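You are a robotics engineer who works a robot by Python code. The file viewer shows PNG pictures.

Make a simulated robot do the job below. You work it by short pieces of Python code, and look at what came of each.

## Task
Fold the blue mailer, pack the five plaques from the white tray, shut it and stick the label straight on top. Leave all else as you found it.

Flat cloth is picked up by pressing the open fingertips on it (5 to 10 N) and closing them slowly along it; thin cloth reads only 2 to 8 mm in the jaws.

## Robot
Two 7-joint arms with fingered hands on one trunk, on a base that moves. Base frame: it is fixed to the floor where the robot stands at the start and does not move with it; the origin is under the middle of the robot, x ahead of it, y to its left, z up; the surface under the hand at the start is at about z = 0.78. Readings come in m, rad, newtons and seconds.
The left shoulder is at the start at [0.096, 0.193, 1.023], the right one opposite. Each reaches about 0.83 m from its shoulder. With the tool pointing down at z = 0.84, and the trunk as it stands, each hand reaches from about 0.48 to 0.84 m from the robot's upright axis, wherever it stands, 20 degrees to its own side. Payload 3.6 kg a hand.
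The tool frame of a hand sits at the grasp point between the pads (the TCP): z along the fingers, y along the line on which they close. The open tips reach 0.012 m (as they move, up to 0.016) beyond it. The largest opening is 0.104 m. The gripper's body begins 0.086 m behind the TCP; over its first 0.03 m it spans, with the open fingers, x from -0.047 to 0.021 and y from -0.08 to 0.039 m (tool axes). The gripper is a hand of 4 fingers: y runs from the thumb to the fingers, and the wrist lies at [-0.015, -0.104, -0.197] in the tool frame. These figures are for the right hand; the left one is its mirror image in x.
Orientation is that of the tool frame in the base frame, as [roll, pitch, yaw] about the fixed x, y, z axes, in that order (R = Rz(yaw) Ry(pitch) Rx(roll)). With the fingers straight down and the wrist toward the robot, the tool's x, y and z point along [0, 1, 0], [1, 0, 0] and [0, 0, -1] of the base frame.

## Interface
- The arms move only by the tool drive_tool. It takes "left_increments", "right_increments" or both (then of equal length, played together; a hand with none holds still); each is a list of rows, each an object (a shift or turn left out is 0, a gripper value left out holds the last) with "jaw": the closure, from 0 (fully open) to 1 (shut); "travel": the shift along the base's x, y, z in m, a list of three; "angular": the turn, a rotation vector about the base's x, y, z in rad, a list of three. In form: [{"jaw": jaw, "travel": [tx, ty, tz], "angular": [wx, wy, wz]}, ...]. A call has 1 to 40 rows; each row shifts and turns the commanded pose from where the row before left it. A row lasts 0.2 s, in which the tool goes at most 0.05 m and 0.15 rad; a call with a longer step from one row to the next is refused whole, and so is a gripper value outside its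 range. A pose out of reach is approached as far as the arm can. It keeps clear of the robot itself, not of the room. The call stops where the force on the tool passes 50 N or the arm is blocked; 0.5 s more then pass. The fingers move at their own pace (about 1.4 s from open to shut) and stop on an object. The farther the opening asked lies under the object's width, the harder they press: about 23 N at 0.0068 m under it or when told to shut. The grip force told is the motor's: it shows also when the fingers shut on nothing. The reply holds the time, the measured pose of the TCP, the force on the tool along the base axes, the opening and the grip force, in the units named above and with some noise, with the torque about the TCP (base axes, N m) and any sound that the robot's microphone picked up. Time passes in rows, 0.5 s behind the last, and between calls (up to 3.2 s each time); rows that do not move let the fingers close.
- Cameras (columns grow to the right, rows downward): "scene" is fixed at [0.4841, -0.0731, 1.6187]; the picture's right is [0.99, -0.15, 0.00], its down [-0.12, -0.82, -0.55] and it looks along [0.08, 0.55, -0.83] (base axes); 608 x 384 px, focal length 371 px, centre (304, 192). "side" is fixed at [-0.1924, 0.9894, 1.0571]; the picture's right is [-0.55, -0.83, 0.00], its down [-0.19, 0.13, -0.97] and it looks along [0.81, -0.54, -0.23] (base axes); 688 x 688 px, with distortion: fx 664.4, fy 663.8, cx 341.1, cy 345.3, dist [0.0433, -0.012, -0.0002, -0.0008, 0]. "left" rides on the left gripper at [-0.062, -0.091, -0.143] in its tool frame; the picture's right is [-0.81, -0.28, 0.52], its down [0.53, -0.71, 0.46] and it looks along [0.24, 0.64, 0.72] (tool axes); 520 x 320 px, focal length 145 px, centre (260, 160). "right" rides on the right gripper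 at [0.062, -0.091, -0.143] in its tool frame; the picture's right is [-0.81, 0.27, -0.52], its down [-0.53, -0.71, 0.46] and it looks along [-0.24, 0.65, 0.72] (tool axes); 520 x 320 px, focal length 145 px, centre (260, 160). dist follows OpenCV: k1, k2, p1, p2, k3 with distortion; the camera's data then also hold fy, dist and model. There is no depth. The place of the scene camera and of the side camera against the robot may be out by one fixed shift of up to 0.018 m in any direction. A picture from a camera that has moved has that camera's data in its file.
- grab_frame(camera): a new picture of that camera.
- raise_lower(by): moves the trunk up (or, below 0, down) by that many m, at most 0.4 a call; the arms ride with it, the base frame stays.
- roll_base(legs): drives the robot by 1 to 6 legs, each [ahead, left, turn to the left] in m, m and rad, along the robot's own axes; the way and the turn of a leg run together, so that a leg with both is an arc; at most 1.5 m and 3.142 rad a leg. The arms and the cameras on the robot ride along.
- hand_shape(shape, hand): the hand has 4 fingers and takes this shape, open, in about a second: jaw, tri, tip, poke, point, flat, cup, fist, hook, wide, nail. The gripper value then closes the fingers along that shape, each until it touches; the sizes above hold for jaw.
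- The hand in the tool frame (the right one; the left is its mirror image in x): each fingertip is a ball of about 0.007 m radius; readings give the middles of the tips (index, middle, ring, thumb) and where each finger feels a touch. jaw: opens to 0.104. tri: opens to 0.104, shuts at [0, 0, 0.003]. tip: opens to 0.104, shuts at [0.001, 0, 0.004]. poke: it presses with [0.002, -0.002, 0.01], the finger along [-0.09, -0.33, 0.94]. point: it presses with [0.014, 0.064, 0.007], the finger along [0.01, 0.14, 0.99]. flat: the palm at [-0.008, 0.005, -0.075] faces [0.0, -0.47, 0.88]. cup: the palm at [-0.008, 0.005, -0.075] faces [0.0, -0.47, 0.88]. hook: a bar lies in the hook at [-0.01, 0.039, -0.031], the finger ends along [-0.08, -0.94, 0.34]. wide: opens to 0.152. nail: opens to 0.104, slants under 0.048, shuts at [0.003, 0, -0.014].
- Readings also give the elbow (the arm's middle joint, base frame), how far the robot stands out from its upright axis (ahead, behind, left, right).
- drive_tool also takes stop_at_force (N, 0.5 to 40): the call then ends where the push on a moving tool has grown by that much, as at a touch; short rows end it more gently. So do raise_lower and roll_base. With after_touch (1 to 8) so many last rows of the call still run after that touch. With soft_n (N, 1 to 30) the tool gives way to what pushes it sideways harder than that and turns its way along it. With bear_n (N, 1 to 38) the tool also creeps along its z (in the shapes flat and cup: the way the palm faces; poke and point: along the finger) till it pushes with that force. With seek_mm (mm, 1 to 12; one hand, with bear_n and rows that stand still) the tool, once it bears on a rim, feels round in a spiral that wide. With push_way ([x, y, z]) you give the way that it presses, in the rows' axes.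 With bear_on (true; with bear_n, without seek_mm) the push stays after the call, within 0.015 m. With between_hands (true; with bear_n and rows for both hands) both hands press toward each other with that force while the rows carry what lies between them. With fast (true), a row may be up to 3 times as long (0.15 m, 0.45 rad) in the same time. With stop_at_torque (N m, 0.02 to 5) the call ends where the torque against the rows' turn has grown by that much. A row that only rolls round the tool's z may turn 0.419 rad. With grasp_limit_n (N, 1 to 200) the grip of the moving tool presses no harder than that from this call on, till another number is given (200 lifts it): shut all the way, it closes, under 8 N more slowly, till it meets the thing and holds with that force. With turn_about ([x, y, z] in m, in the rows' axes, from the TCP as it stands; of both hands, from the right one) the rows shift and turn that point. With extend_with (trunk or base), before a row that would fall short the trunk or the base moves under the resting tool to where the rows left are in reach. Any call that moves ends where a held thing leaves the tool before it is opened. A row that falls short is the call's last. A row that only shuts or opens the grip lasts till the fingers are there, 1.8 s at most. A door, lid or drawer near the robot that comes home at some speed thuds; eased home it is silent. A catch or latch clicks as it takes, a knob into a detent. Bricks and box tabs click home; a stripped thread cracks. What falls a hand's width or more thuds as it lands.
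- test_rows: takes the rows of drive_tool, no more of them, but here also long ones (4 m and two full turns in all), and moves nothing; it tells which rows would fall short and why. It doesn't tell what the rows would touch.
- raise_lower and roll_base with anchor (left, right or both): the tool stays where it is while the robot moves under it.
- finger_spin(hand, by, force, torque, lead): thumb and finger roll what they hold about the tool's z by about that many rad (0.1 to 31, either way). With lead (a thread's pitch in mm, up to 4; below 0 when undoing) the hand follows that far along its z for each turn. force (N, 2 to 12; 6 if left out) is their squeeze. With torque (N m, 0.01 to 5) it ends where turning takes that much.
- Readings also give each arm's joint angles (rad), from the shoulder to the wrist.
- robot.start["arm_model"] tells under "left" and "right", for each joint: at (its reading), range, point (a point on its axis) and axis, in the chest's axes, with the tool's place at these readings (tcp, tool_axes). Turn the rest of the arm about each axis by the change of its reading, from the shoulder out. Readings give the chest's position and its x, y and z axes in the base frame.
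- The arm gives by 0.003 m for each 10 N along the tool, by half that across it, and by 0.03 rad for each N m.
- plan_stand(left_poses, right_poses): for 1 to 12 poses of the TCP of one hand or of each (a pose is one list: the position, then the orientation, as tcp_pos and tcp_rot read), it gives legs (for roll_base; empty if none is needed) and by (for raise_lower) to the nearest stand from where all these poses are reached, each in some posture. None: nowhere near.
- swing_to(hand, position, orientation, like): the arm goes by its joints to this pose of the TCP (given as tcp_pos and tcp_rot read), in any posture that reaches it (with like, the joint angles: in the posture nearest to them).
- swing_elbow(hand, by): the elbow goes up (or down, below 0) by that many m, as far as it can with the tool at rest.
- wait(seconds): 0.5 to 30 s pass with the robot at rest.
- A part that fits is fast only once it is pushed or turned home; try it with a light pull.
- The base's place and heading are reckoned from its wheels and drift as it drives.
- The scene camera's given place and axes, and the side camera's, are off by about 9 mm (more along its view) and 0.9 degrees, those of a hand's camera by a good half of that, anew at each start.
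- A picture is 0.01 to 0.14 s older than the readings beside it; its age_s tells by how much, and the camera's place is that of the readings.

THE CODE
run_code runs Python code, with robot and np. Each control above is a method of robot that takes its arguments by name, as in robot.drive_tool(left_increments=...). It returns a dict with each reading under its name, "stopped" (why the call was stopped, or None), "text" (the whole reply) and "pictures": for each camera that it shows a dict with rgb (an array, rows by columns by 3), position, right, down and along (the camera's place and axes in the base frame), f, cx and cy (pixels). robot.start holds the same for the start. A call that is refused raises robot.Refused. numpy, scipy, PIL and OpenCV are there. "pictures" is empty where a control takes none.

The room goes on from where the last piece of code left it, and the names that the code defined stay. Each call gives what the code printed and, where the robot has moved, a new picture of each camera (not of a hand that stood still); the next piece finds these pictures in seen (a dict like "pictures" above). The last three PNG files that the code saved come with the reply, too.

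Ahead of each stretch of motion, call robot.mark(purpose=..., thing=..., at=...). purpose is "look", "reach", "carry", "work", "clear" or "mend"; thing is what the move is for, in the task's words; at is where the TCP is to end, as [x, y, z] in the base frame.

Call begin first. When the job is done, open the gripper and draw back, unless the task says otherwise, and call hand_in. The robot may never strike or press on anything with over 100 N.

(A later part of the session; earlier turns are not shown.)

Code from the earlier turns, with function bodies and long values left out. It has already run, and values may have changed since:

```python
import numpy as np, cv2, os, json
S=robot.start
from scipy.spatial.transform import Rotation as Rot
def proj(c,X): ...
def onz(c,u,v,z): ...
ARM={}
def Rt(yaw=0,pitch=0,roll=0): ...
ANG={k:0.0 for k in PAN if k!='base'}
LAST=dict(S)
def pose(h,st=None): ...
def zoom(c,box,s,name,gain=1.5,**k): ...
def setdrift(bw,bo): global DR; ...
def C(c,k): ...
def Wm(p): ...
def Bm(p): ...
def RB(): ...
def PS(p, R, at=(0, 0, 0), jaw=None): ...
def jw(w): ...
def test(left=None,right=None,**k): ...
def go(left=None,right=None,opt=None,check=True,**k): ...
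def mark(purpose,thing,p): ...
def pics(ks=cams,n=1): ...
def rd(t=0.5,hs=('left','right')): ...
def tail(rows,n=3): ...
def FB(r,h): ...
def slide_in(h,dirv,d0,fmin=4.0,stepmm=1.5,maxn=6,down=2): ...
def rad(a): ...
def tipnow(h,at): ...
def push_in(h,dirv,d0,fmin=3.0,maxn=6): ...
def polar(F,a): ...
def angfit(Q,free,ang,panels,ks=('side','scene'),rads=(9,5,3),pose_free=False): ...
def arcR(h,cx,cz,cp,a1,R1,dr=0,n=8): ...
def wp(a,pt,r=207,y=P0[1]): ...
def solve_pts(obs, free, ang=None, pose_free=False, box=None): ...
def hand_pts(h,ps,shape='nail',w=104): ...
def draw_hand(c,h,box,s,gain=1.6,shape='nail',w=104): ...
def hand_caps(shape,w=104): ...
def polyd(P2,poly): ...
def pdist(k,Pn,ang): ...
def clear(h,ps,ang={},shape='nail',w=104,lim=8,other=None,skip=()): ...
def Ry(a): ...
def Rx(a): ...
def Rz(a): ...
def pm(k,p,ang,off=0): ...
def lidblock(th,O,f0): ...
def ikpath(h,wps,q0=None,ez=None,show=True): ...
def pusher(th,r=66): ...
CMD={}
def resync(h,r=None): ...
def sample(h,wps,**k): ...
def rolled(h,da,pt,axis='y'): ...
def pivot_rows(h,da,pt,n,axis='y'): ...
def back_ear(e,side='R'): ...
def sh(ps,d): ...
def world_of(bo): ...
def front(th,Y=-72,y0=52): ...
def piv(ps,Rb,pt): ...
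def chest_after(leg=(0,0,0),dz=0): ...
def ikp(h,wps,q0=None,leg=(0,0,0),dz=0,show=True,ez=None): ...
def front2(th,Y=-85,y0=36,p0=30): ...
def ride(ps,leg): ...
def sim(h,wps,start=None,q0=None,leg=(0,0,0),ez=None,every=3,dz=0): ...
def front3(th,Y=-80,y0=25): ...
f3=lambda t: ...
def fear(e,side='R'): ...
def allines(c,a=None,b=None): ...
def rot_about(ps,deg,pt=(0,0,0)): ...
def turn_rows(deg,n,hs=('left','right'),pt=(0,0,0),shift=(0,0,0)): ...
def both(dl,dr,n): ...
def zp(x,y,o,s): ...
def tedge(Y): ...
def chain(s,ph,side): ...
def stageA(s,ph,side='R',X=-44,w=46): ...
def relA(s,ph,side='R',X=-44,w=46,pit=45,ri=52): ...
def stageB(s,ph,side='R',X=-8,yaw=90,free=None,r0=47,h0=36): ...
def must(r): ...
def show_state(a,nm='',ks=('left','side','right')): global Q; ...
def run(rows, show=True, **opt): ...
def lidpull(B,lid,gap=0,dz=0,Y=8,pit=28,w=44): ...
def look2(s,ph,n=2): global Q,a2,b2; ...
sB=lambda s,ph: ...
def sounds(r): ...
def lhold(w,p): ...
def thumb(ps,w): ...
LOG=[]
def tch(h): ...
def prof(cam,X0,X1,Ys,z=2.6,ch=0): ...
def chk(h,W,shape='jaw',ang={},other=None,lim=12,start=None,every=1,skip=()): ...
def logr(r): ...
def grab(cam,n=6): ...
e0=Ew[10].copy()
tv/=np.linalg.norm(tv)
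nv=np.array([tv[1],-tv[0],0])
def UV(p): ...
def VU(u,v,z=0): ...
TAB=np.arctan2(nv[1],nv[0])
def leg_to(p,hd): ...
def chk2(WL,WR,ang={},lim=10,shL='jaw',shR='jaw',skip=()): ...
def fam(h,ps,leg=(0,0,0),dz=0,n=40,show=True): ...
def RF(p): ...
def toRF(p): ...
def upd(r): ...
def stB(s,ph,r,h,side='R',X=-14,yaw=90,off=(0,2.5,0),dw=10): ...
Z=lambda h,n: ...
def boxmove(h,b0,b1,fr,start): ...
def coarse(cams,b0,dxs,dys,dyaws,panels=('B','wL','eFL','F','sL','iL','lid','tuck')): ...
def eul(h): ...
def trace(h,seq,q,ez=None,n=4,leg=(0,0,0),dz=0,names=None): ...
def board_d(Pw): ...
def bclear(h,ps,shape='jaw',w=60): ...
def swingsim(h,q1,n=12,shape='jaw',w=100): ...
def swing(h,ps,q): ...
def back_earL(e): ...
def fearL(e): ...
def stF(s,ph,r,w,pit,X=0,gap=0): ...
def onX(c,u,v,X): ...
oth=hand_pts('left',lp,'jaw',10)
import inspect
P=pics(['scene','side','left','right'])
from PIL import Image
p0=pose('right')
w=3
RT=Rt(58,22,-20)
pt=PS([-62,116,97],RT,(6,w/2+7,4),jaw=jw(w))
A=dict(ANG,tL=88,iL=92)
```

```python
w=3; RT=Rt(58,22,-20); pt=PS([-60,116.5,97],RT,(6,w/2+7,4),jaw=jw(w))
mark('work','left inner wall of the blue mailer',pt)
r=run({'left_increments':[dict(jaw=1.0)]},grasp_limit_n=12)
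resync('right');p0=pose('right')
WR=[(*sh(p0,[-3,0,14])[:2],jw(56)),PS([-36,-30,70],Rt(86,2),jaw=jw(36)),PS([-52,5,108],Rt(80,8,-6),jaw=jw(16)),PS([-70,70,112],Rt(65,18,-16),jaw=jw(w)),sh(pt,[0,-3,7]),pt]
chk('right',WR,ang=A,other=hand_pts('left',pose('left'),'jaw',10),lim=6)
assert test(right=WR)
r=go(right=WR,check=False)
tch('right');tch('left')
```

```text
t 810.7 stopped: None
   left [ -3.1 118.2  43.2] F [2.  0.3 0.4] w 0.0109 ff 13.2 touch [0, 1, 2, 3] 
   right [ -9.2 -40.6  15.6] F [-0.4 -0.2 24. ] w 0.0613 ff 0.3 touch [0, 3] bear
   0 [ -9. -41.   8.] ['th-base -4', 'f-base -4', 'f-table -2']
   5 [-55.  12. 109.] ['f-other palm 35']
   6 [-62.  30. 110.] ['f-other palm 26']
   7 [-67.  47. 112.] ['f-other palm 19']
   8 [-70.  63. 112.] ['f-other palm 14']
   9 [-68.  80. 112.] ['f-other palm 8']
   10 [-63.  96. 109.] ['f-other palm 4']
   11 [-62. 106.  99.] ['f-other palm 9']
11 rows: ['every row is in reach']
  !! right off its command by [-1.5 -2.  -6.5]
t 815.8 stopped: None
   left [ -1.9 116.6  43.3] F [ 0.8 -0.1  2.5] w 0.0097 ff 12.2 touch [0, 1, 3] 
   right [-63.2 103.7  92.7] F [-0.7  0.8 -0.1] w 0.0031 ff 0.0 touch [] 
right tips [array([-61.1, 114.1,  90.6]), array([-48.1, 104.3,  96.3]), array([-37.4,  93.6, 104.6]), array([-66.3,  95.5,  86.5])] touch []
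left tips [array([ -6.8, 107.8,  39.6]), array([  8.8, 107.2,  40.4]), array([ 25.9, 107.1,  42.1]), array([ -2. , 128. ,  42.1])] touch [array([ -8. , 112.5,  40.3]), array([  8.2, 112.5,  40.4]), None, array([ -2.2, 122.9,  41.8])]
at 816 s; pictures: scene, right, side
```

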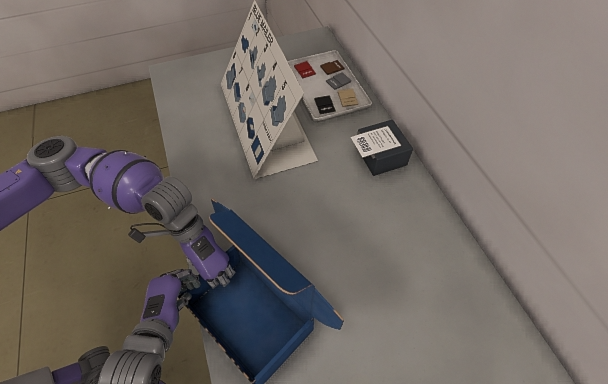

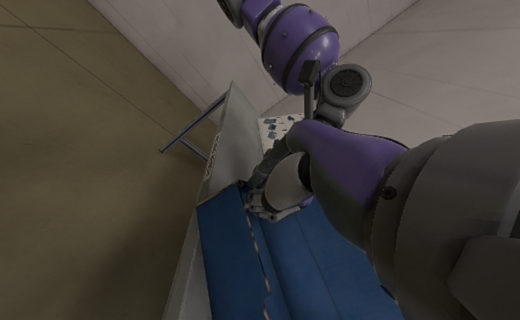

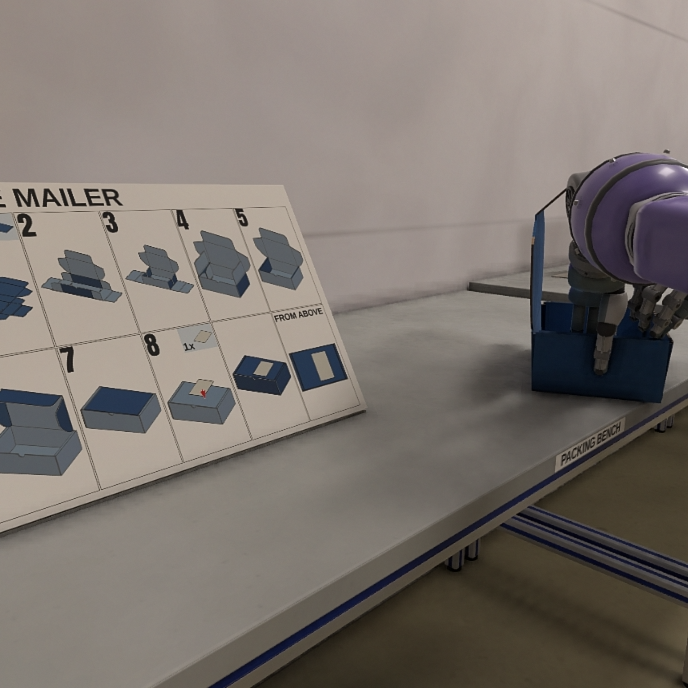

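```python
P=pics(['scene','side','left','right'],2)
tips=[pose('right')[0]+pose('right')[1]@np.array(t) for t in LAST['right_fingertips']]
a=zoom(P['side'],(520,280,688,420),6,'/tmp/z1.png',1.8,pts=[proj(P['side'],t) for t in tips])
b=zoom(P['left'],(200,60,380,220),6,'/tmp/z2.png',1.8,pts=[proj(P['left'],t) for t in tips])
c=zoom(P['scene'],(150,230,290,350),7,'/tmp/z3.png',1.8,pts=[proj(P['scene'],t) for t in tips])
```

```text
Traceback (most recent call last):
  File "code210", line 3, in <module>
    a=zoom(P['side'],(520,280,688,420),6,'/tmp/z1.png',1.8,pts=[proj(P['side'],t) for t in tips])
  File "code11", line 4, in zoom
    def zoom(c,box,s,name,gain=1.5,**k): return _zoom(c,box,s,name,float(gain),**k)
                                                ~~~~~^^^^^^^^^^^^^^^^^^^^^^^^^^^^^^
  File "code3", line 24, in zoom
    for u,v in pts:
        ^^^
ValueError: not enough values to unpack (expected 2, got 1)
at 816 s; pictures: none, as the robot has not moved
```

```python
tips=np.array(tips)
a=zoom(P['side'],(520,280,688,420),6,'/tmp/z1.png',1.8,pts=proj(P['side'],tips))
b=zoom(P['left'],(200,60,380,220),6,'/tmp/z2.png',1.8,pts=proj(P['left'],tips))
c=zoom(P['scene'],(150,230,290,350),7,'/tmp/z3.png',1.8,pts=proj(P['scene'],tips))
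```

```text
at 816 s; pictures: z1.png, z2.png, z3.png
```

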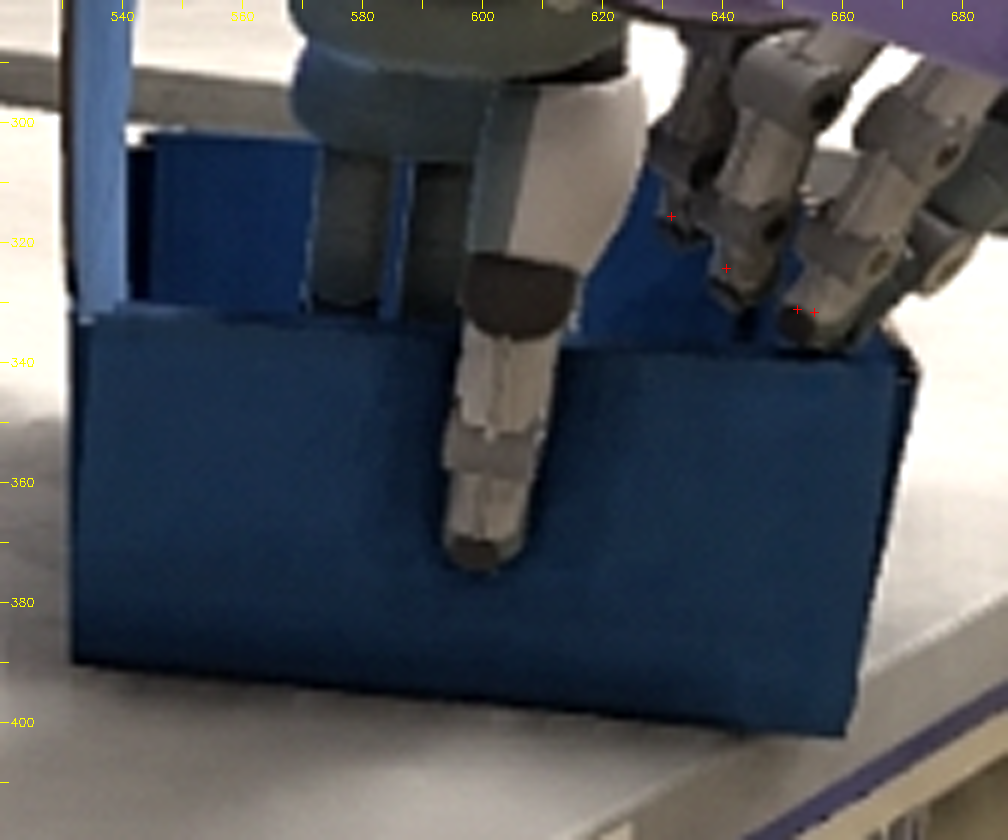

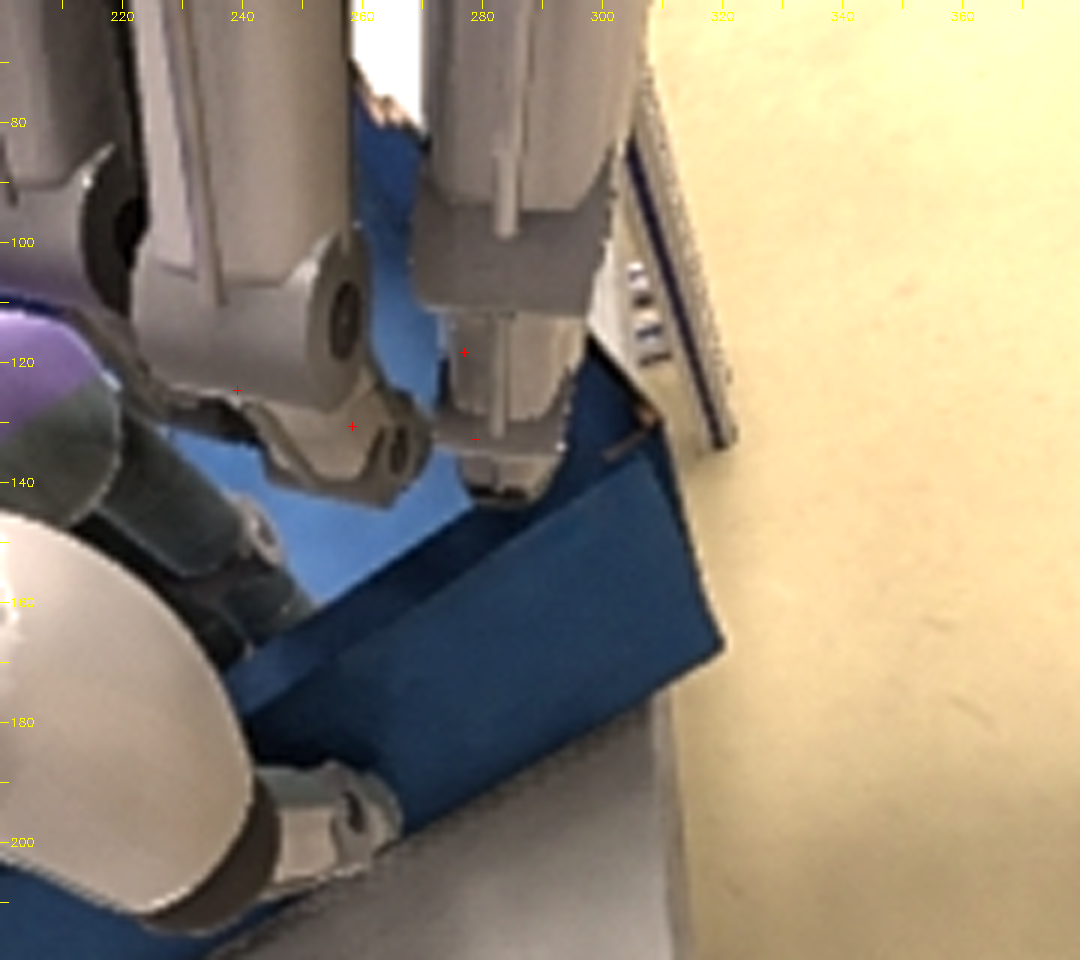

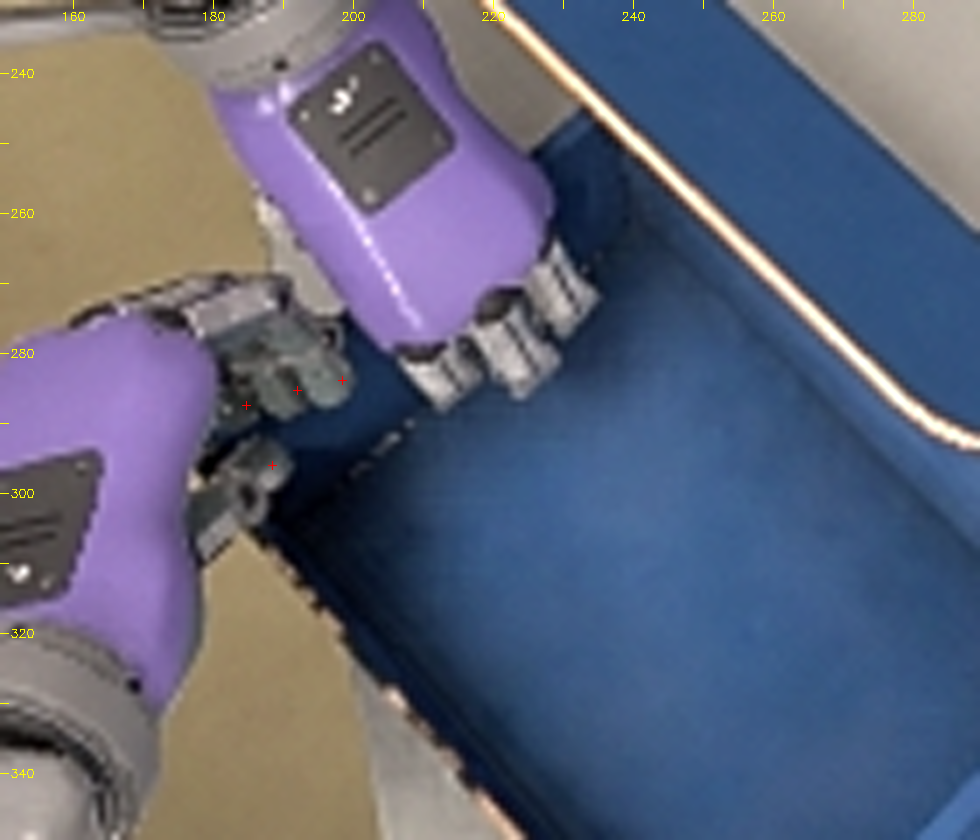

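```python
resync('right')
mark('work','left inner wall of the blue mailer',sh(pose('right'),[1.5,2.5,-7]))
v=lambda d:(RB()@np.array(d,float)/1000).tolist()
r=run({'right_increments':[dict(travel=v([1.5,2.3,-0.5]))]+[dict(travel=v([0,0,-2]))]*5},stop_at_force=4)
tch('right')
if r['stopped']:
    r=run(Z('right',7),bear_n=24,bear_on=True,push_way=[0,0,-1])
tch('right');tch('left')
print([l for l in LOG[-1].split('\n') if 'heard' in l])
```

```text
>> ["stopped in row 5 (right hand): the force on the tool changed by as much as was asked; the commanded pose now lies on the row's line, as far along as the tool got"]
t 817.3 stopped: stopped in row 5 (right hand): the force on the tool changed by as much as was asked; the commanded pose now lies on the row's line, as far along as the tool got
   left [ -1.9 116.7  43.5] F [ 0.   0.4 -0.1] w 0.0097 ff 12.2 touch [0, 1, 3] 
   right [-63.7 106.8  89.8] F [0.1 0.4 0.6] w 0.004 ff 0.1 touch [0] 
right tips [array([-61.4, 117.2,  87.8]), array([-48.6, 107.4,  93.4]), array([-37.9,  96.7, 101.8]), array([-66.9,  98.6,  83.6])] touch [array([-61.9, 116.6,  82.8]), None, None, None]
  NEW KEYS {'heard': 'click, click'}
  SOUND: heard: click, click
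  !! right off its command by [-1.1 -0.1  4.3]
  >> ['heard: click, click']
t 819.2 stopped: None
   left [ -2.3 116.9  43.6] F [ 1.8 -1.   0.1] w 0.0098 ff 12.9 touch [0, 1, 2, 3] 
   right [-64.5 107.8  82. ] F [-0.4  1.3 16.5] w 0.0028 ff 0.0 touch [0, 1, 3] bear
right tips [array([-60.3, 122.3,  80.4]), array([-51.9, 106.5,  85.6]), array([-38.9,  97.6,  94.4]), array([-66.1, 100.7,  76.6])] touch [array([-60.5, 120. ,  78.2]), array([-49.2, 112.9,  81.2]), None, array([-79.8,  95.4,  77.5])]
left tips [array([ -9. , 106.8,  39.5]), array([  8.4, 107.5,  40.8]), array([ 25.5, 107.5,  42.4]), array([ -2.1, 127.2,  42.8])] touch [array([ -8.3, 112.1,  39.7]), array([  7.4, 112.7,  41.2]), array([ 25.7, 113.1,  41.8]), array([ -2.3, 121.1,  42.4])]
['heard: click, click']
at 819 s; pictures: scene, right, side
```

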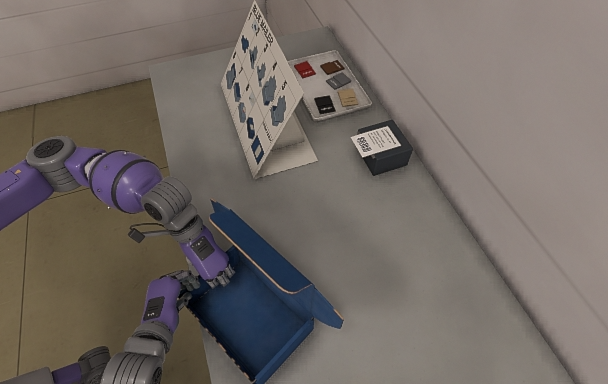

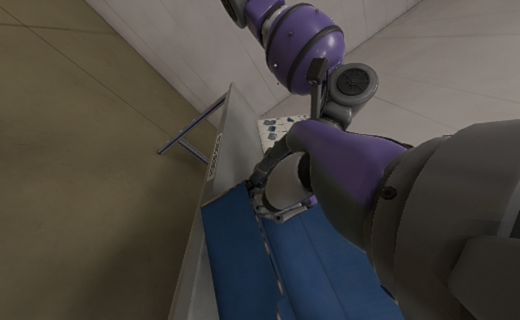

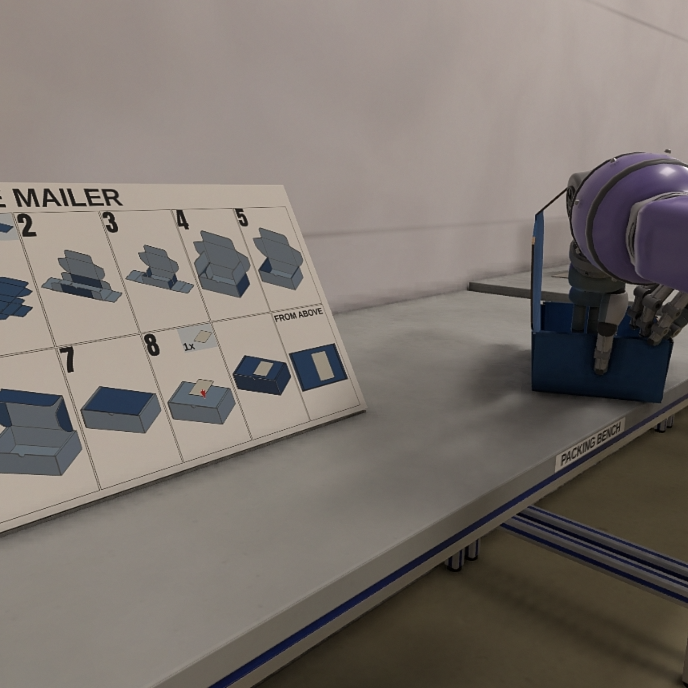

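```python
ANG.update(tL=88,iL=92)
P=pics(['scene','side','left','right'],2)
import os,glob
print(len(glob.glob('/tmp/*.png')),os.getcwd(),len(glob.glob('*.png')))
def floormap(c,z=-0.78,ur=(-1.5,1.0),vr=(-0.6,2.4),s=200):
    us=np.arange(ur[1],ur[0],-1/s);vs=np.arange(vr[1],vr[0],-1/s)
    U,V=np.meshgrid(us,vs,indexing='ij')
    o=np.array(VU(0,0,z));eu=np.array(VU(1,0,z))-o;ev=np.array(VU(0,1,z))-o
    W=o+U.reshape(-1,1)*eu+V.reshape(-1,1)*ev
    px=proj(c,W).astype(np.float32);front=((W-np.array(c['position']))@np.array(c['along']))>0.05
    px[~front]=-100
    im=cv2.remap(c['rgb'].astype(np.uint8),px[:,0].reshape(U.shape),px[:,1].reshape(U.shape),cv2.INTER_LINEAR)
    f=lambda u,v:(int((vr[1]-v)*s),int((ur[1]-u)*s))
    cv2.rectangle(im,f(0.7,1.13),f(0,-0.6),(255,0,0),1)
    for u,v in[(-0.47,0.16),(-0.47,1.13),(0,1.55),(0.23,1.47)]:cv2.circle(im,f(u,v),int(0.3*s),(0,255,0),1)
    return im
ims=[floormap(P[k]) for k in ['scene','right','left','side']]
Image.fromarray(np.vstack([np.hstack(ims[:2]),np.hstack(ims[2:])])).save('/tmp/fm.png')
zoom(P['right'],(0,0,520,320),2.5,'/tmp/r.png',2.2)
```

```text
6 /workdir/runs/start0 7
at 819 s; pictures: fm.png, r.png
```

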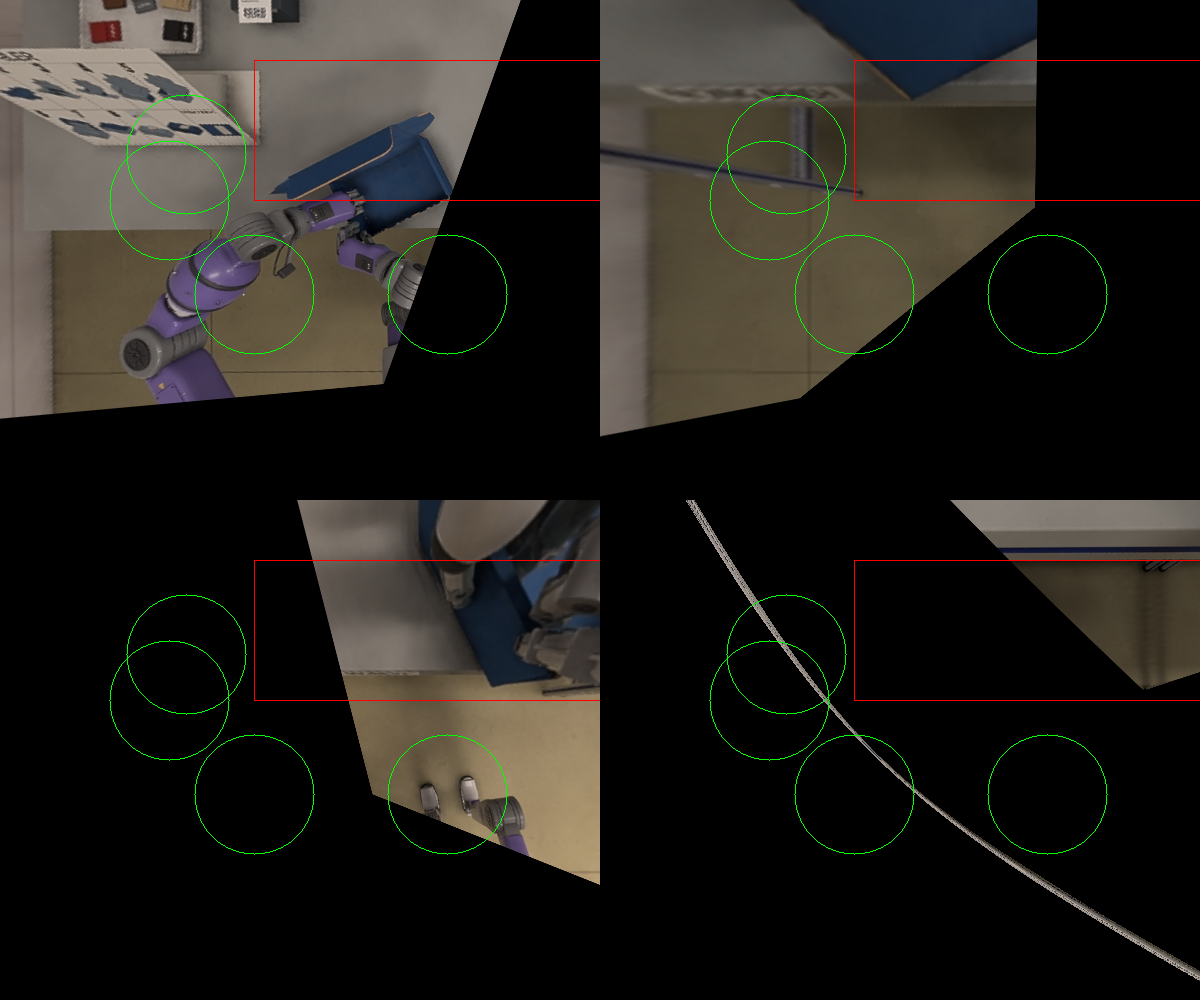

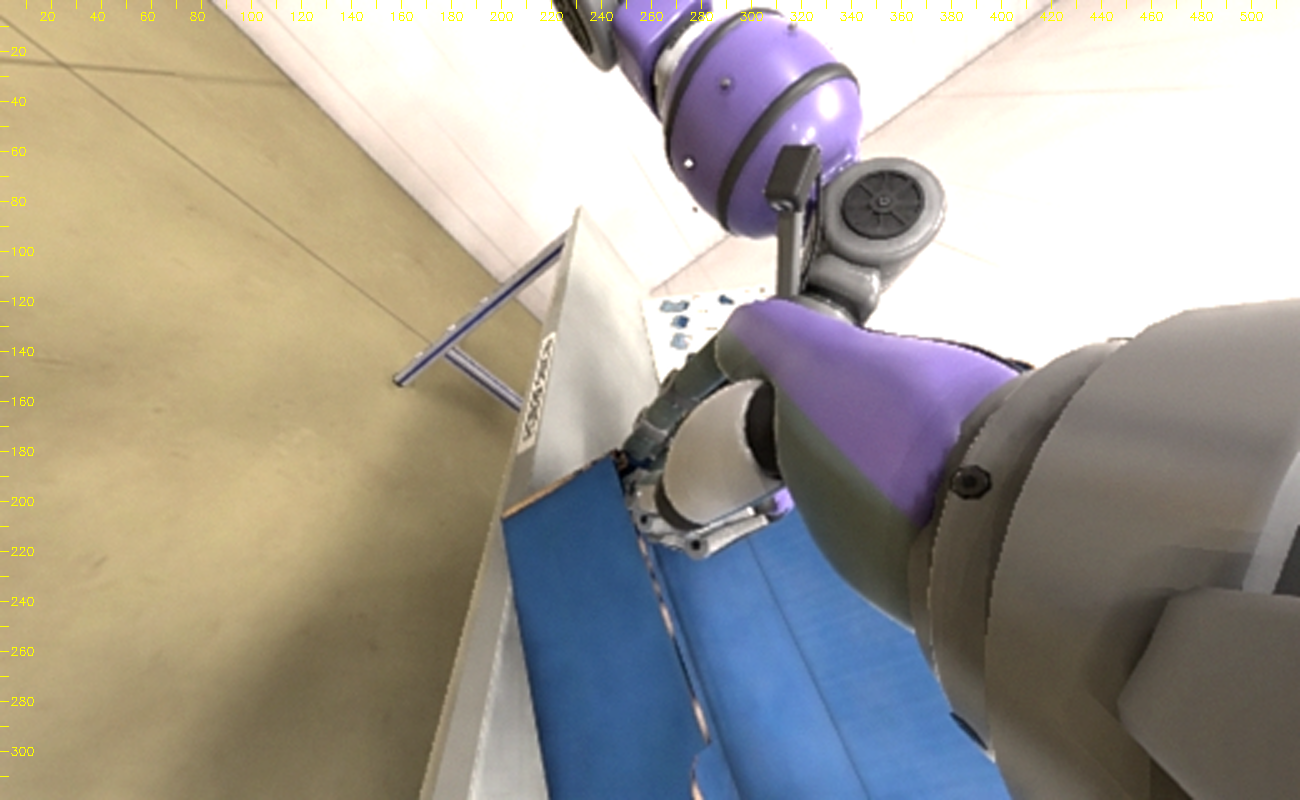

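```python
c=C(grab('scene',8),'scene');SC=c
zoom(c,(280,42,380,127),11,'/tmp/z1.png',1.6)
def topview(c,z,ur,vr,s=3000,gain=1.6,name=None,pts=None,polys=None,tick=0.02):
    us=np.arange(ur[1],ur[0],-1/s);vs=np.arange(vr[1],vr[0],-1/s)
    U,V=np.meshgrid(us,vs,indexing='ij')
    o=np.array(VU(0,0,z));eu=np.array(VU(1,0,z))-o;ev=np.array(VU(0,1,z))-o
    W=o+U.reshape(-1,1)*eu+V.reshape(-1,1)*ev
    px=proj(c,W).astype(np.float32)
    im=cv2.remap(np.clip(c['rgb']*gain,0,255).astype(np.uint8),px[:,0].reshape(U.shape),px[:,1].reshape(U.shape),cv2.INTER_CUBIC)
    f=lambda u,v:(int(round((vr[1]-v)*s)),int(round((ur[1]-u)*s)))
    for u in np.arange(np.ceil(ur[0]/tick)*tick,ur[1],tick):
        y=f(u,0)[1];cv2.line(im,(0,y),(8,y),(255,255,0),1);cv2.putText(im,'%.2f'%u,(10,y+4),0,0.4,(255,255,0),1)
    for v in np.arange(np.ceil(vr[0]/tick)*tick,vr[1],tick):
        x=f(0,v)[0];cv2.line(im,(x,0),(x,8),(255,255,0),1);cv2.putText(im,'%.2f'%v,(x-14,20),0,0.4,(255,255,0),1)
    for p in pts if pts is not None else []:cv2.drawMarker(im,f(p[0],p[1]),(0,255,0),cv2.MARKER_CROSS,11,1)
    for L in polys or []:
        for p,q in zip(L,list(L[1:])+[L[0]]):cv2.line(im,f(p[0],p[1]),f(q[0],q[1]),(0,255,0),1,cv2.LINE_AA)
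    if name:Image.fromarray(im).save(name)
    return im
topview(c,0.012,(0.40,0.72),(0.62,1.0),name='/tmp/z2.png');
print(e0,nv,tv,DR, UV(RF([0,0,0])))
```

```text
[ 0.30959221 -0.01334474  0.78001761] [0.98099644 0.19402571 0.        ] [-0.19402571  0.98099644  0.        ] (array([[ 0.99999511,  0.00312812,  0.        ],
       [-0.00312812,  0.99999511, -0.        ],
       [-0.        ,  0.        ,  1.        ]]), array([-0.00014012, -0.00425775, -0.00000187])) [-0.47882514  0.14877641 -0.78001761]
at 819 s; pictures: z1.png, z2.png
```

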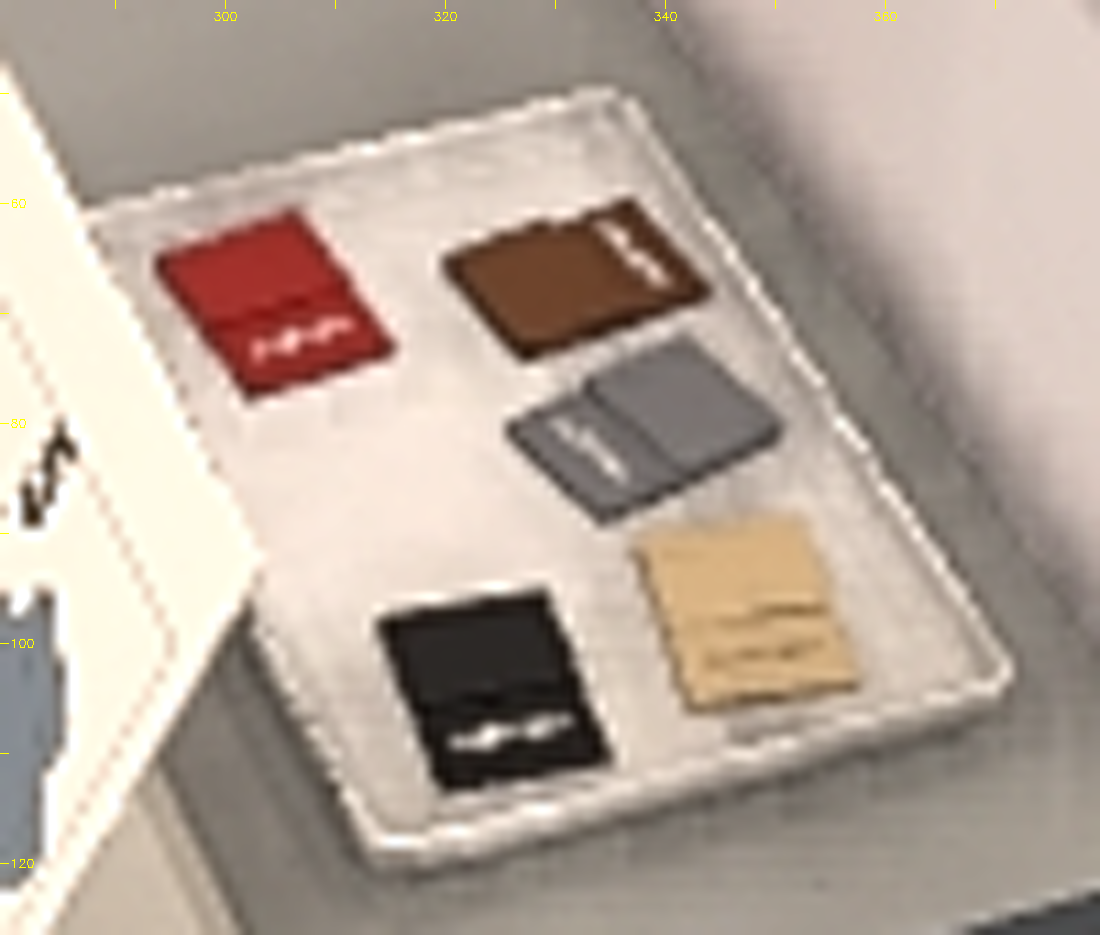

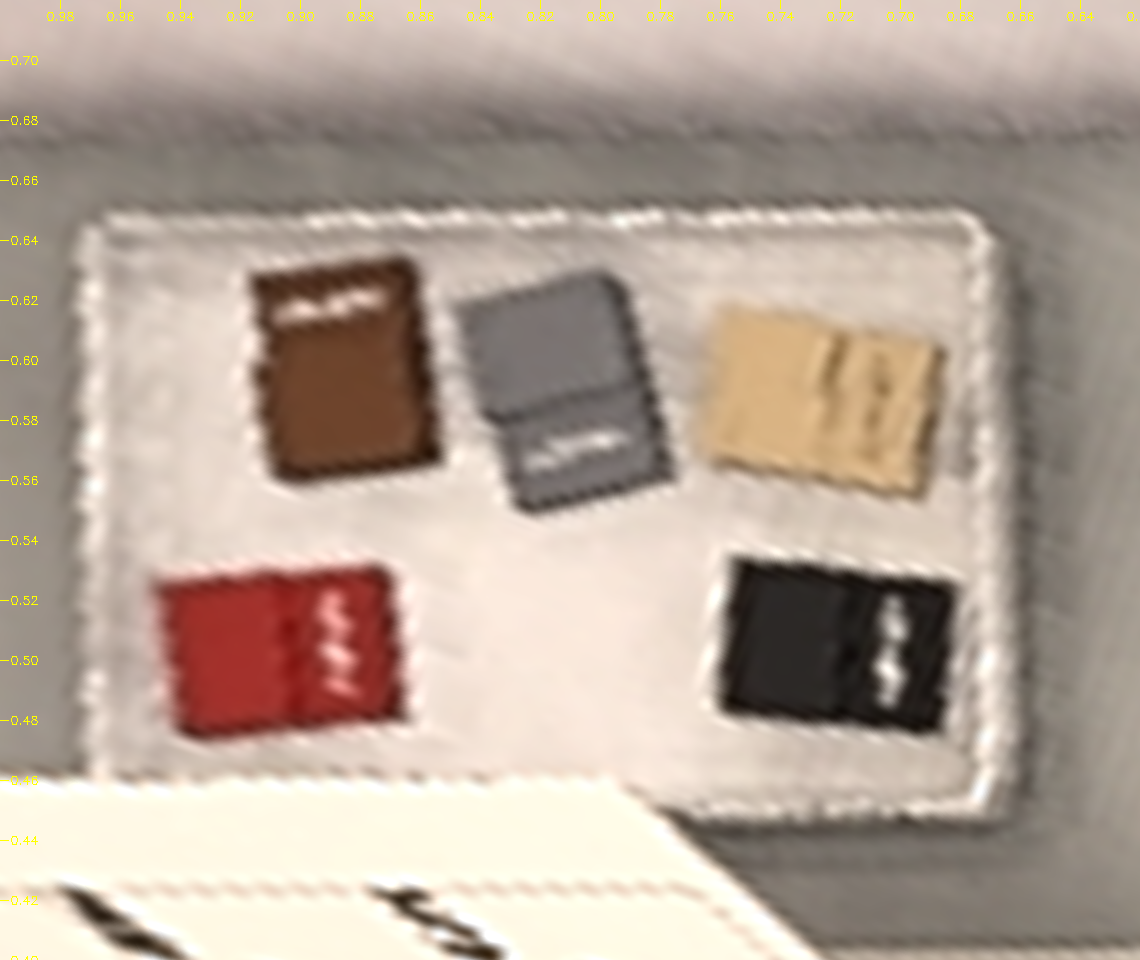

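```python
print(ARM['left']['rng'].round(2).tolist());print(ARM['right']['rng'].round(2).tolist())
print(TAB)
RT_=Rot.from_euler('z',np.arctan2(nv[1],nv[0])).as_matrix()
def TP(u,v,z,yaw,pitch=0,roll=0,jaw=None): return (VU(u,v,z),RT_@Rt(yaw,pitch,roll),jaw)   # yaw against table normal
def stand(u,v,hd): return leg_to(VU(u,v),np.arctan2(nv[1],nv[0])+np.radians(hd))
def famT(h,ps,leg,dz=0,n=60,show=True):
    out=fam(h,ps,leg,dz,n,show=False);rg=ARM[h]['rng'];ch=chest_after(leg,dz);G={}
    for q,el in out:G.setdefault((q[0]>1,q[5]>0,round(q[6]/3)),[]).append((q,el))
    if show:
        for k,L in G.items():
            L.sort(key=lambda o:UV(o[1])[0])
            for q,el in (L[0],L[-1]):print('   ',len(L),q.round(2),'elb',UV(el).round(2),'marg %.2f'%np.minimum(q-rg[:,0],rg[:,1]-q).min())
    return out
lg=stand(0.25,1.45,-90);print(lg)
for nm,ps in dict(black0=TP(0.505,0.72,0.012,-90),black_m80=TP(0.505,0.735,0.012,-170),tan0=TP(0.586,0.726,0.012,-99),tan_p70=TP(0.586,0.74,0.012,-20),grey=TP(0.60,0.815,0.012,-75),box0=TP(0.19,1.05,0.015,-90),box_m90=TP(0.2,1.05,0.015,-180)).items():
    print(nm);famT('left',ps,lg)
```

```text
[[-1.15, 2.97], [-0.4, 2.57], [-2.57, 2.57], [0.03, 2.51], [-2.86, 2.86], [-2.01, 2.01], [-3.0, 3.0]]
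[[-1.15, 2.97], [-0.4, 2.57], [-2.57, 2.57], [0.03, 2.51], [-2.86, 2.86], [-2.01, 2.01], [-3.0, 3.0]]
0.19526418772104312
[0.9713804531361145, 1.131719463743446, -1.7695321390738536]
black0
    13 [-0.72  2.54  1.    1.11  1.57 -0.69  0.62] elb [0.6  1.09 0.29] marg 0.03
    13 [-1.07  2.47  1.71  1.11  1.14 -0.99  0.53] elb [0.62 1.1  0.21] marg 0.08
    6 [-0.72  2.54  1.    1.11 -1.57  0.69 -2.52] elb [0.6  1.09 0.29] marg 0.03
    6 [-1.11  2.48  1.79  1.11 -2.04  1.02 -2.63] elb [0.61 1.1  0.21] marg 0.04
    10 [ 2.42 -0.31  2.15  1.11 -1.45 -0.77 -0.98] elb [0.37 1.06 0.3 ] marg 0.09
    10 [ 2.1   0.67 -1.49  1.11  1.17 -0.97  0.54] elb [0.62 1.1  0.22] marg 0.87
    7 [ 1.8  -0.27  0.85  1.11  2.57  1.33  2.56] elb [0.38 1.07 0.14] marg 0.13
    7 [ 1.71 -0.17  0.62  1.11  2.75  1.39  2.68] elb [0.41 1.07 0.12] marg 0.11
    5 [ 1.7   0.47 -0.58  1.11 -2.52  1.3  -2.89] elb [0.57 1.1  0.13] marg 0.11
    5 [ 2.34  0.64 -1.97  1.11 -1.69  0.76 -2.53] elb [0.61 1.09 0.27] marg 0.47
black_m80
tan0
    7 [-0.61  2.54  0.59  0.95  2.44 -0.52 -0.2 ] elb [0.61 1.1  0.31] marg 0.03
    7 [-0.81  2.4   1.15  0.95  1.84 -0.71  0.01] elb [0.64 1.11 0.26] marg 0.17
    5 [-0.61  2.54  0.59  0.95 -0.71  0.52  2.94] elb [0.61 1.1  0.31] marg 0.03
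    5 [-0.61  2.53  0.6   0.95 -0.71  0.52  2.94] elb [0.61 1.1  0.31] marg 0.03
    21 [ 1.94 -0.1   1.12  0.95 -0.59 -1.34 -0.93] elb [0.44 1.05 0.17] marg 0.31
    21 [ 2.18  0.77 -1.67  0.95  1.6  -0.82  0.03] elb [0.64 1.11 0.24] marg 0.78
    8 [ 2.06 -0.13  1.41  0.95  2.32  1.24  2.1 ] elb [0.43 1.05 0.21] marg 0.27
    8 [ 2.53  0.61 -2.53  0.95 -0.73  0.52  2.95] elb [0.61 1.1  0.31] marg 0.03
tan_p70
    8 [ 2.28 -0.29  1.91  0.84 -2.36 -0.93  0.94] elb [0.38 1.05 0.26] marg 0.11
    8 [ 1.78 -0.08  0.41  0.84 -0.95 -1.51  0.89] elb [0.43 1.06 0.14] marg 0.32
    6 [ 2.47  0.33 -2.53  0.84  1.7  -1.17  1.71] elb [0.53 1.06 0.3 ] marg 0.04
    6 [ 2.14  0.49 -1.57  0.84  0.9  -1.52  1.61] elb [0.56 1.07 0.23] marg 0.48
    10 [ 1.87 -0.21  0.8   0.84  1.84  1.35 -2.33] elb [0.4  1.06 0.16] marg 0.20
    10 [ 2.03  0.47 -1.28  0.84 -2.48  1.6  -1.61] elb [0.56 1.07 0.2 ] marg 0.38
    5 [ 2.44  0.36 -2.42  0.84 -1.55  1.22 -1.42] elb [0.54 1.06 0.29] marg 0.15
    5 [ 2.31  0.45 -2.01  0.84 -1.89  1.38 -1.45] elb [0.56 1.07 0.26] marg 0.56
grey
    6 [-0.23  2.54  0.19  1.59  1.45 -0.36  1.29] elb [0.62 1.14 0.39] marg 0.03
    6 [-0.92  2.07  1.44  1.59  1.05 -1.02  0.96] elb [0.7  1.18 0.24] marg 0.23
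    10 [-0.23  2.54  0.19  1.59 -1.69  0.36 -1.85] elb [0.62 1.14 0.39] marg 0.03
    10 [-1.12  2.07  1.71  1.59 -2.15  1.11 -2.24] elb [0.7  1.18 0.22] marg 0.03
    14 [ 1.75 -0.35  1.04  1.59 -0.68 -1.43 -0.74] elb [0.36 1.08 0.13] marg 0.06
    14 [ 2.2   1.07 -1.67  1.59  1.05 -1.03  0.95] elb [0.7  1.18 0.24] marg 0.77
    3 [ 1.59 -0.22  0.78  1.59  2.64  1.55  2.58] elb [0.4  1.1  0.08] marg 0.18
    3 [ 2.76 -0.11  2.54  1.59  1.74  0.45  1.74] elb [0.43 1.08 0.39] marg 0.03
    6 [ 1.43  0.81 -0.47  1.59 -2.49  1.45 -2.57] elb [0.66 1.18 0.11] marg 0.37
    6 [ 1.84  1.04 -1.17  1.59 -2.22  1.19 -2.31] elb [0.7  1.19 0.19] marg 0.64
box0
    10 [ 2.93 -0.12 -2.2   2.23  1.21 -1.03  2.43] elb [0.38 1.12 0.44] marg 0.04
    10 [ 2.01  0.19 -1.54  2.23  0.79 -1.93  1.88] elb [0.47 1.05 0.18] marg 0.07
    7 [ 2.93 -0.12 -2.2   2.23 -1.93  1.03 -0.71] elb [0.38 1.12 0.44] marg 0.03
    7 [ 2.02  0.19 -1.55  2.23 -2.34  1.92 -1.25] elb [0.47 1.05 0.19] marg 0.08
box_m90
    8 [ 1.19  0.02 -0.51  2.08  0.93 -1.97 -0.44] elb [ 0.44  1.17 -0.01] marg 0.04
    8 [ 1.91  0.56 -1.35  2.08  1.43 -1.1  -0.1 ] elb [0.59 1.09 0.17] marg 0.43
    1 [ 2.94  0.14 -2.53  2.08 -2.65 -0.17 -1.75] elb [0.47 1.11 0.44] marg 0.03
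    1 [ 2.94  0.14 -2.53  2.08 -2.65 -0.17 -1.75] elb [0.47 1.11 0.44] marg 0.03
    6 [ 1.2   0.03 -0.52  2.08 -2.2   1.95  2.71] elb [ 0.44  1.17 -0.  ] marg 0.05
    6 [ 2.62  0.44 -2.15  2.08 -1.28  0.42  2.97] elb [0.55 1.08 0.35] marg 0.04
at 819 s; pictures: none, as the robot has not moved
```

```python
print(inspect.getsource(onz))
def ray(c,u,v):
    p=onz(c,u,v,0.0);d=p-c['position'];d/=np.linalg.norm(d)
    if d@c['along']<0:d=-d
    return d
def onv(c,u,v,vv):
    d=ray(c,u,v);o=UV(c['position']);dd=UV(c['position']+d)-o;return o+dd*(vv-o[1])/dd[1]
cr=P['right']
print('floor/left wall',[UV(onz(cr,u,v,0)).round(3) for u,v in[(84,0),(150,63),(216,127)]])
for uv in[(260,118),(285,99),(350,50),(410,3)]:print(onv(cr,*uv,2.15).round(3))
zoom(SC,(230,0,400,90),7,'/tmp/z1.png',1.7)
zoom(P['side'],(300,230,560,360),5,'/tmp/z2.png',1.7)
ch=[(l.split('chest position: ')[1].split('\n')[0],l.split('chest axes: ')[1].split('\n')[0],l.split('trunk travel left (down, up): ')[1].split('\n')[0],l.split('robot x, y, heading: ')[1].split('\n')[0]) for l in LOG if 'chest position' in l]
print(S['chest position'],S['chest axes'],S['trunk travel left (down, up)'],S['stands out'])
zs=[eval(c[0])[2] for c in ch];print(min(zs),max(zs));print(ch[int(np.argmin(zs))],ch[int(np.argmax(zs))])
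print(S['text'][:3000])
```

```text
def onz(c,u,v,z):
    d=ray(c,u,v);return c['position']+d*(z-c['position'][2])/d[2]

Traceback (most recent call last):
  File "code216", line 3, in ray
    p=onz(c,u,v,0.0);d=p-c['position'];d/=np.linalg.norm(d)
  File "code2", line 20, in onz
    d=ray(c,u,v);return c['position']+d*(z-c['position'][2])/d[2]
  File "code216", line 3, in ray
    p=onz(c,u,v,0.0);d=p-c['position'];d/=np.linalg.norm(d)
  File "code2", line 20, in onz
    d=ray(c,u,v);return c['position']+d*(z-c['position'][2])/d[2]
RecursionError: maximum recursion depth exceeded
at 819 s; pictures: none, as the robot has not moved
```

```python
import linecache,re
exec(re.search(r'^def ray\(.*\n(?:    .*\n)*',''.join(linecache.getlines('code2')),re.M).group(0))
cr=P['right']
print('floor/left wall',[UV(onz(cr,u,v,0)).round(3) for u,v in[(84,0),(150,63),(216,127)]])
for uv in[(260,118),(285,99),(350,50),(410,3)]:print(onv(cr,*uv,2.15).round(3))
zoom(SC,(230,0,400,90),7,'/tmp/z1.png',1.7)
zoom(P['side'],(300,230,560,360),5,'/tmp/z2.png',1.7)
ch=[(l.split('chest position: ')[1].split('\n')[0],l.split('chest axes: ')[1].split('\n')[0],l.split('trunk travel left (down, up): ')[1].split('\n')[0],l.split('robot x, y, heading: ')[1].split('\n')[0]) for l in LOG if 'chest position' in l]
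print(S['chest position'],S['chest axes'],S['trunk travel left (down, up)'],S['stands out'])
zs=[eval(c[0])[2] for c in ch];print(min(zs),max(zs));print(ch[int(np.argmin(zs))],ch[int(np.argmax(zs))])
print(S['text'][:2500])
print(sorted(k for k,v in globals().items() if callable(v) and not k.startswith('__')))
```

```text
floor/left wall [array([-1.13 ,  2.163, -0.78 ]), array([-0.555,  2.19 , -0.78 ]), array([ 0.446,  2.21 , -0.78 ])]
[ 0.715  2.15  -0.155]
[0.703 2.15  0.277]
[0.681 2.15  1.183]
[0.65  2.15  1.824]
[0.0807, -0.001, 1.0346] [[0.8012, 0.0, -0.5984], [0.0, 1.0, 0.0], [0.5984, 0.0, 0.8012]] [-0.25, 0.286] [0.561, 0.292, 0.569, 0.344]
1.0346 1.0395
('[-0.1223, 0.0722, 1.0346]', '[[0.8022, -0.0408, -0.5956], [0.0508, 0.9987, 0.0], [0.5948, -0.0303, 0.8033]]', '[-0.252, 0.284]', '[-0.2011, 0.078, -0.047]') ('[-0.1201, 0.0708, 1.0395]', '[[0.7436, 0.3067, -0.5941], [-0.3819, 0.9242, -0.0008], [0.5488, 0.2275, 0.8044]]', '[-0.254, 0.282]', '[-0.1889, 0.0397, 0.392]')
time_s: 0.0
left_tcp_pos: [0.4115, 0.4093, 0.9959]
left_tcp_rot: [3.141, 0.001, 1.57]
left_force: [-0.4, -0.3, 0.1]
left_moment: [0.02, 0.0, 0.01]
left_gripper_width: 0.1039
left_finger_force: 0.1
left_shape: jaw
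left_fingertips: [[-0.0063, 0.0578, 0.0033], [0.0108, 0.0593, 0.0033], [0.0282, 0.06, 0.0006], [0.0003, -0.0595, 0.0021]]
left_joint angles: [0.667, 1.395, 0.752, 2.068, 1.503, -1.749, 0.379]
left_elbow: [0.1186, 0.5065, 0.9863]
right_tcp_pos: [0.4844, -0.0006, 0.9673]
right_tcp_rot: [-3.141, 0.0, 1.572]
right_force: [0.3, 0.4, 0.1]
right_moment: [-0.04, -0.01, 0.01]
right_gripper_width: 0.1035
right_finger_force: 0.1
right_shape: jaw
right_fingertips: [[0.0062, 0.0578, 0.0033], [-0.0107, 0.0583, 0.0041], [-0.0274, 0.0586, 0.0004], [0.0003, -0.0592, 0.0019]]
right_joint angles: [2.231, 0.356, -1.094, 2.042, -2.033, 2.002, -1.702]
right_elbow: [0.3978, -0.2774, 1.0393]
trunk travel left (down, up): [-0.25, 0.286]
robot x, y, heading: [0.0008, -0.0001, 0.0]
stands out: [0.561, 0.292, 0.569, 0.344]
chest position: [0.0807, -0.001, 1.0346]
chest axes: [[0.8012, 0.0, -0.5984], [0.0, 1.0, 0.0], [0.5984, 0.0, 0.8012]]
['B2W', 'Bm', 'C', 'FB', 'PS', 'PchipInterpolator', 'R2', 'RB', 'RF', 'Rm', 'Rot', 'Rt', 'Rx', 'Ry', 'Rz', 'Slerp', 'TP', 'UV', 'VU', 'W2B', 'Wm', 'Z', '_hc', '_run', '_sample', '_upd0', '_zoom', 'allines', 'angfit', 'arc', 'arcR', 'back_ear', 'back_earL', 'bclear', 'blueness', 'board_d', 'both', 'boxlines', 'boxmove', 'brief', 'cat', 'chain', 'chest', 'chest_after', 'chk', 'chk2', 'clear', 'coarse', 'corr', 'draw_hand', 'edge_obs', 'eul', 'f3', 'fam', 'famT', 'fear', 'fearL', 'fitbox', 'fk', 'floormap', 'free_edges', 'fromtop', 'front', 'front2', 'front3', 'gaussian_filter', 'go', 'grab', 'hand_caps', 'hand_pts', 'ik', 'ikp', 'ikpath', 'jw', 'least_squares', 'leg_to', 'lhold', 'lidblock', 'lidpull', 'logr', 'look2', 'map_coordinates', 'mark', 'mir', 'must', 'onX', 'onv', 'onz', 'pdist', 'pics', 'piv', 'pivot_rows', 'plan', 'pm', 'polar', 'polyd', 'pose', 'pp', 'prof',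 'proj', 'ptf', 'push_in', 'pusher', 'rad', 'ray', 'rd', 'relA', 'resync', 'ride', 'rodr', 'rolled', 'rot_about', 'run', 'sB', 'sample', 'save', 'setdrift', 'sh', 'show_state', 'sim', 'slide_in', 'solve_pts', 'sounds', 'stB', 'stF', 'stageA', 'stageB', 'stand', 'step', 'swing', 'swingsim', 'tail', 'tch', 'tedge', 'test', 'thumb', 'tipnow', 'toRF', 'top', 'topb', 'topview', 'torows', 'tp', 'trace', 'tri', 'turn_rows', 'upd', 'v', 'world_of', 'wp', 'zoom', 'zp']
at 819 s; pictures: z1.png, z2.png
```

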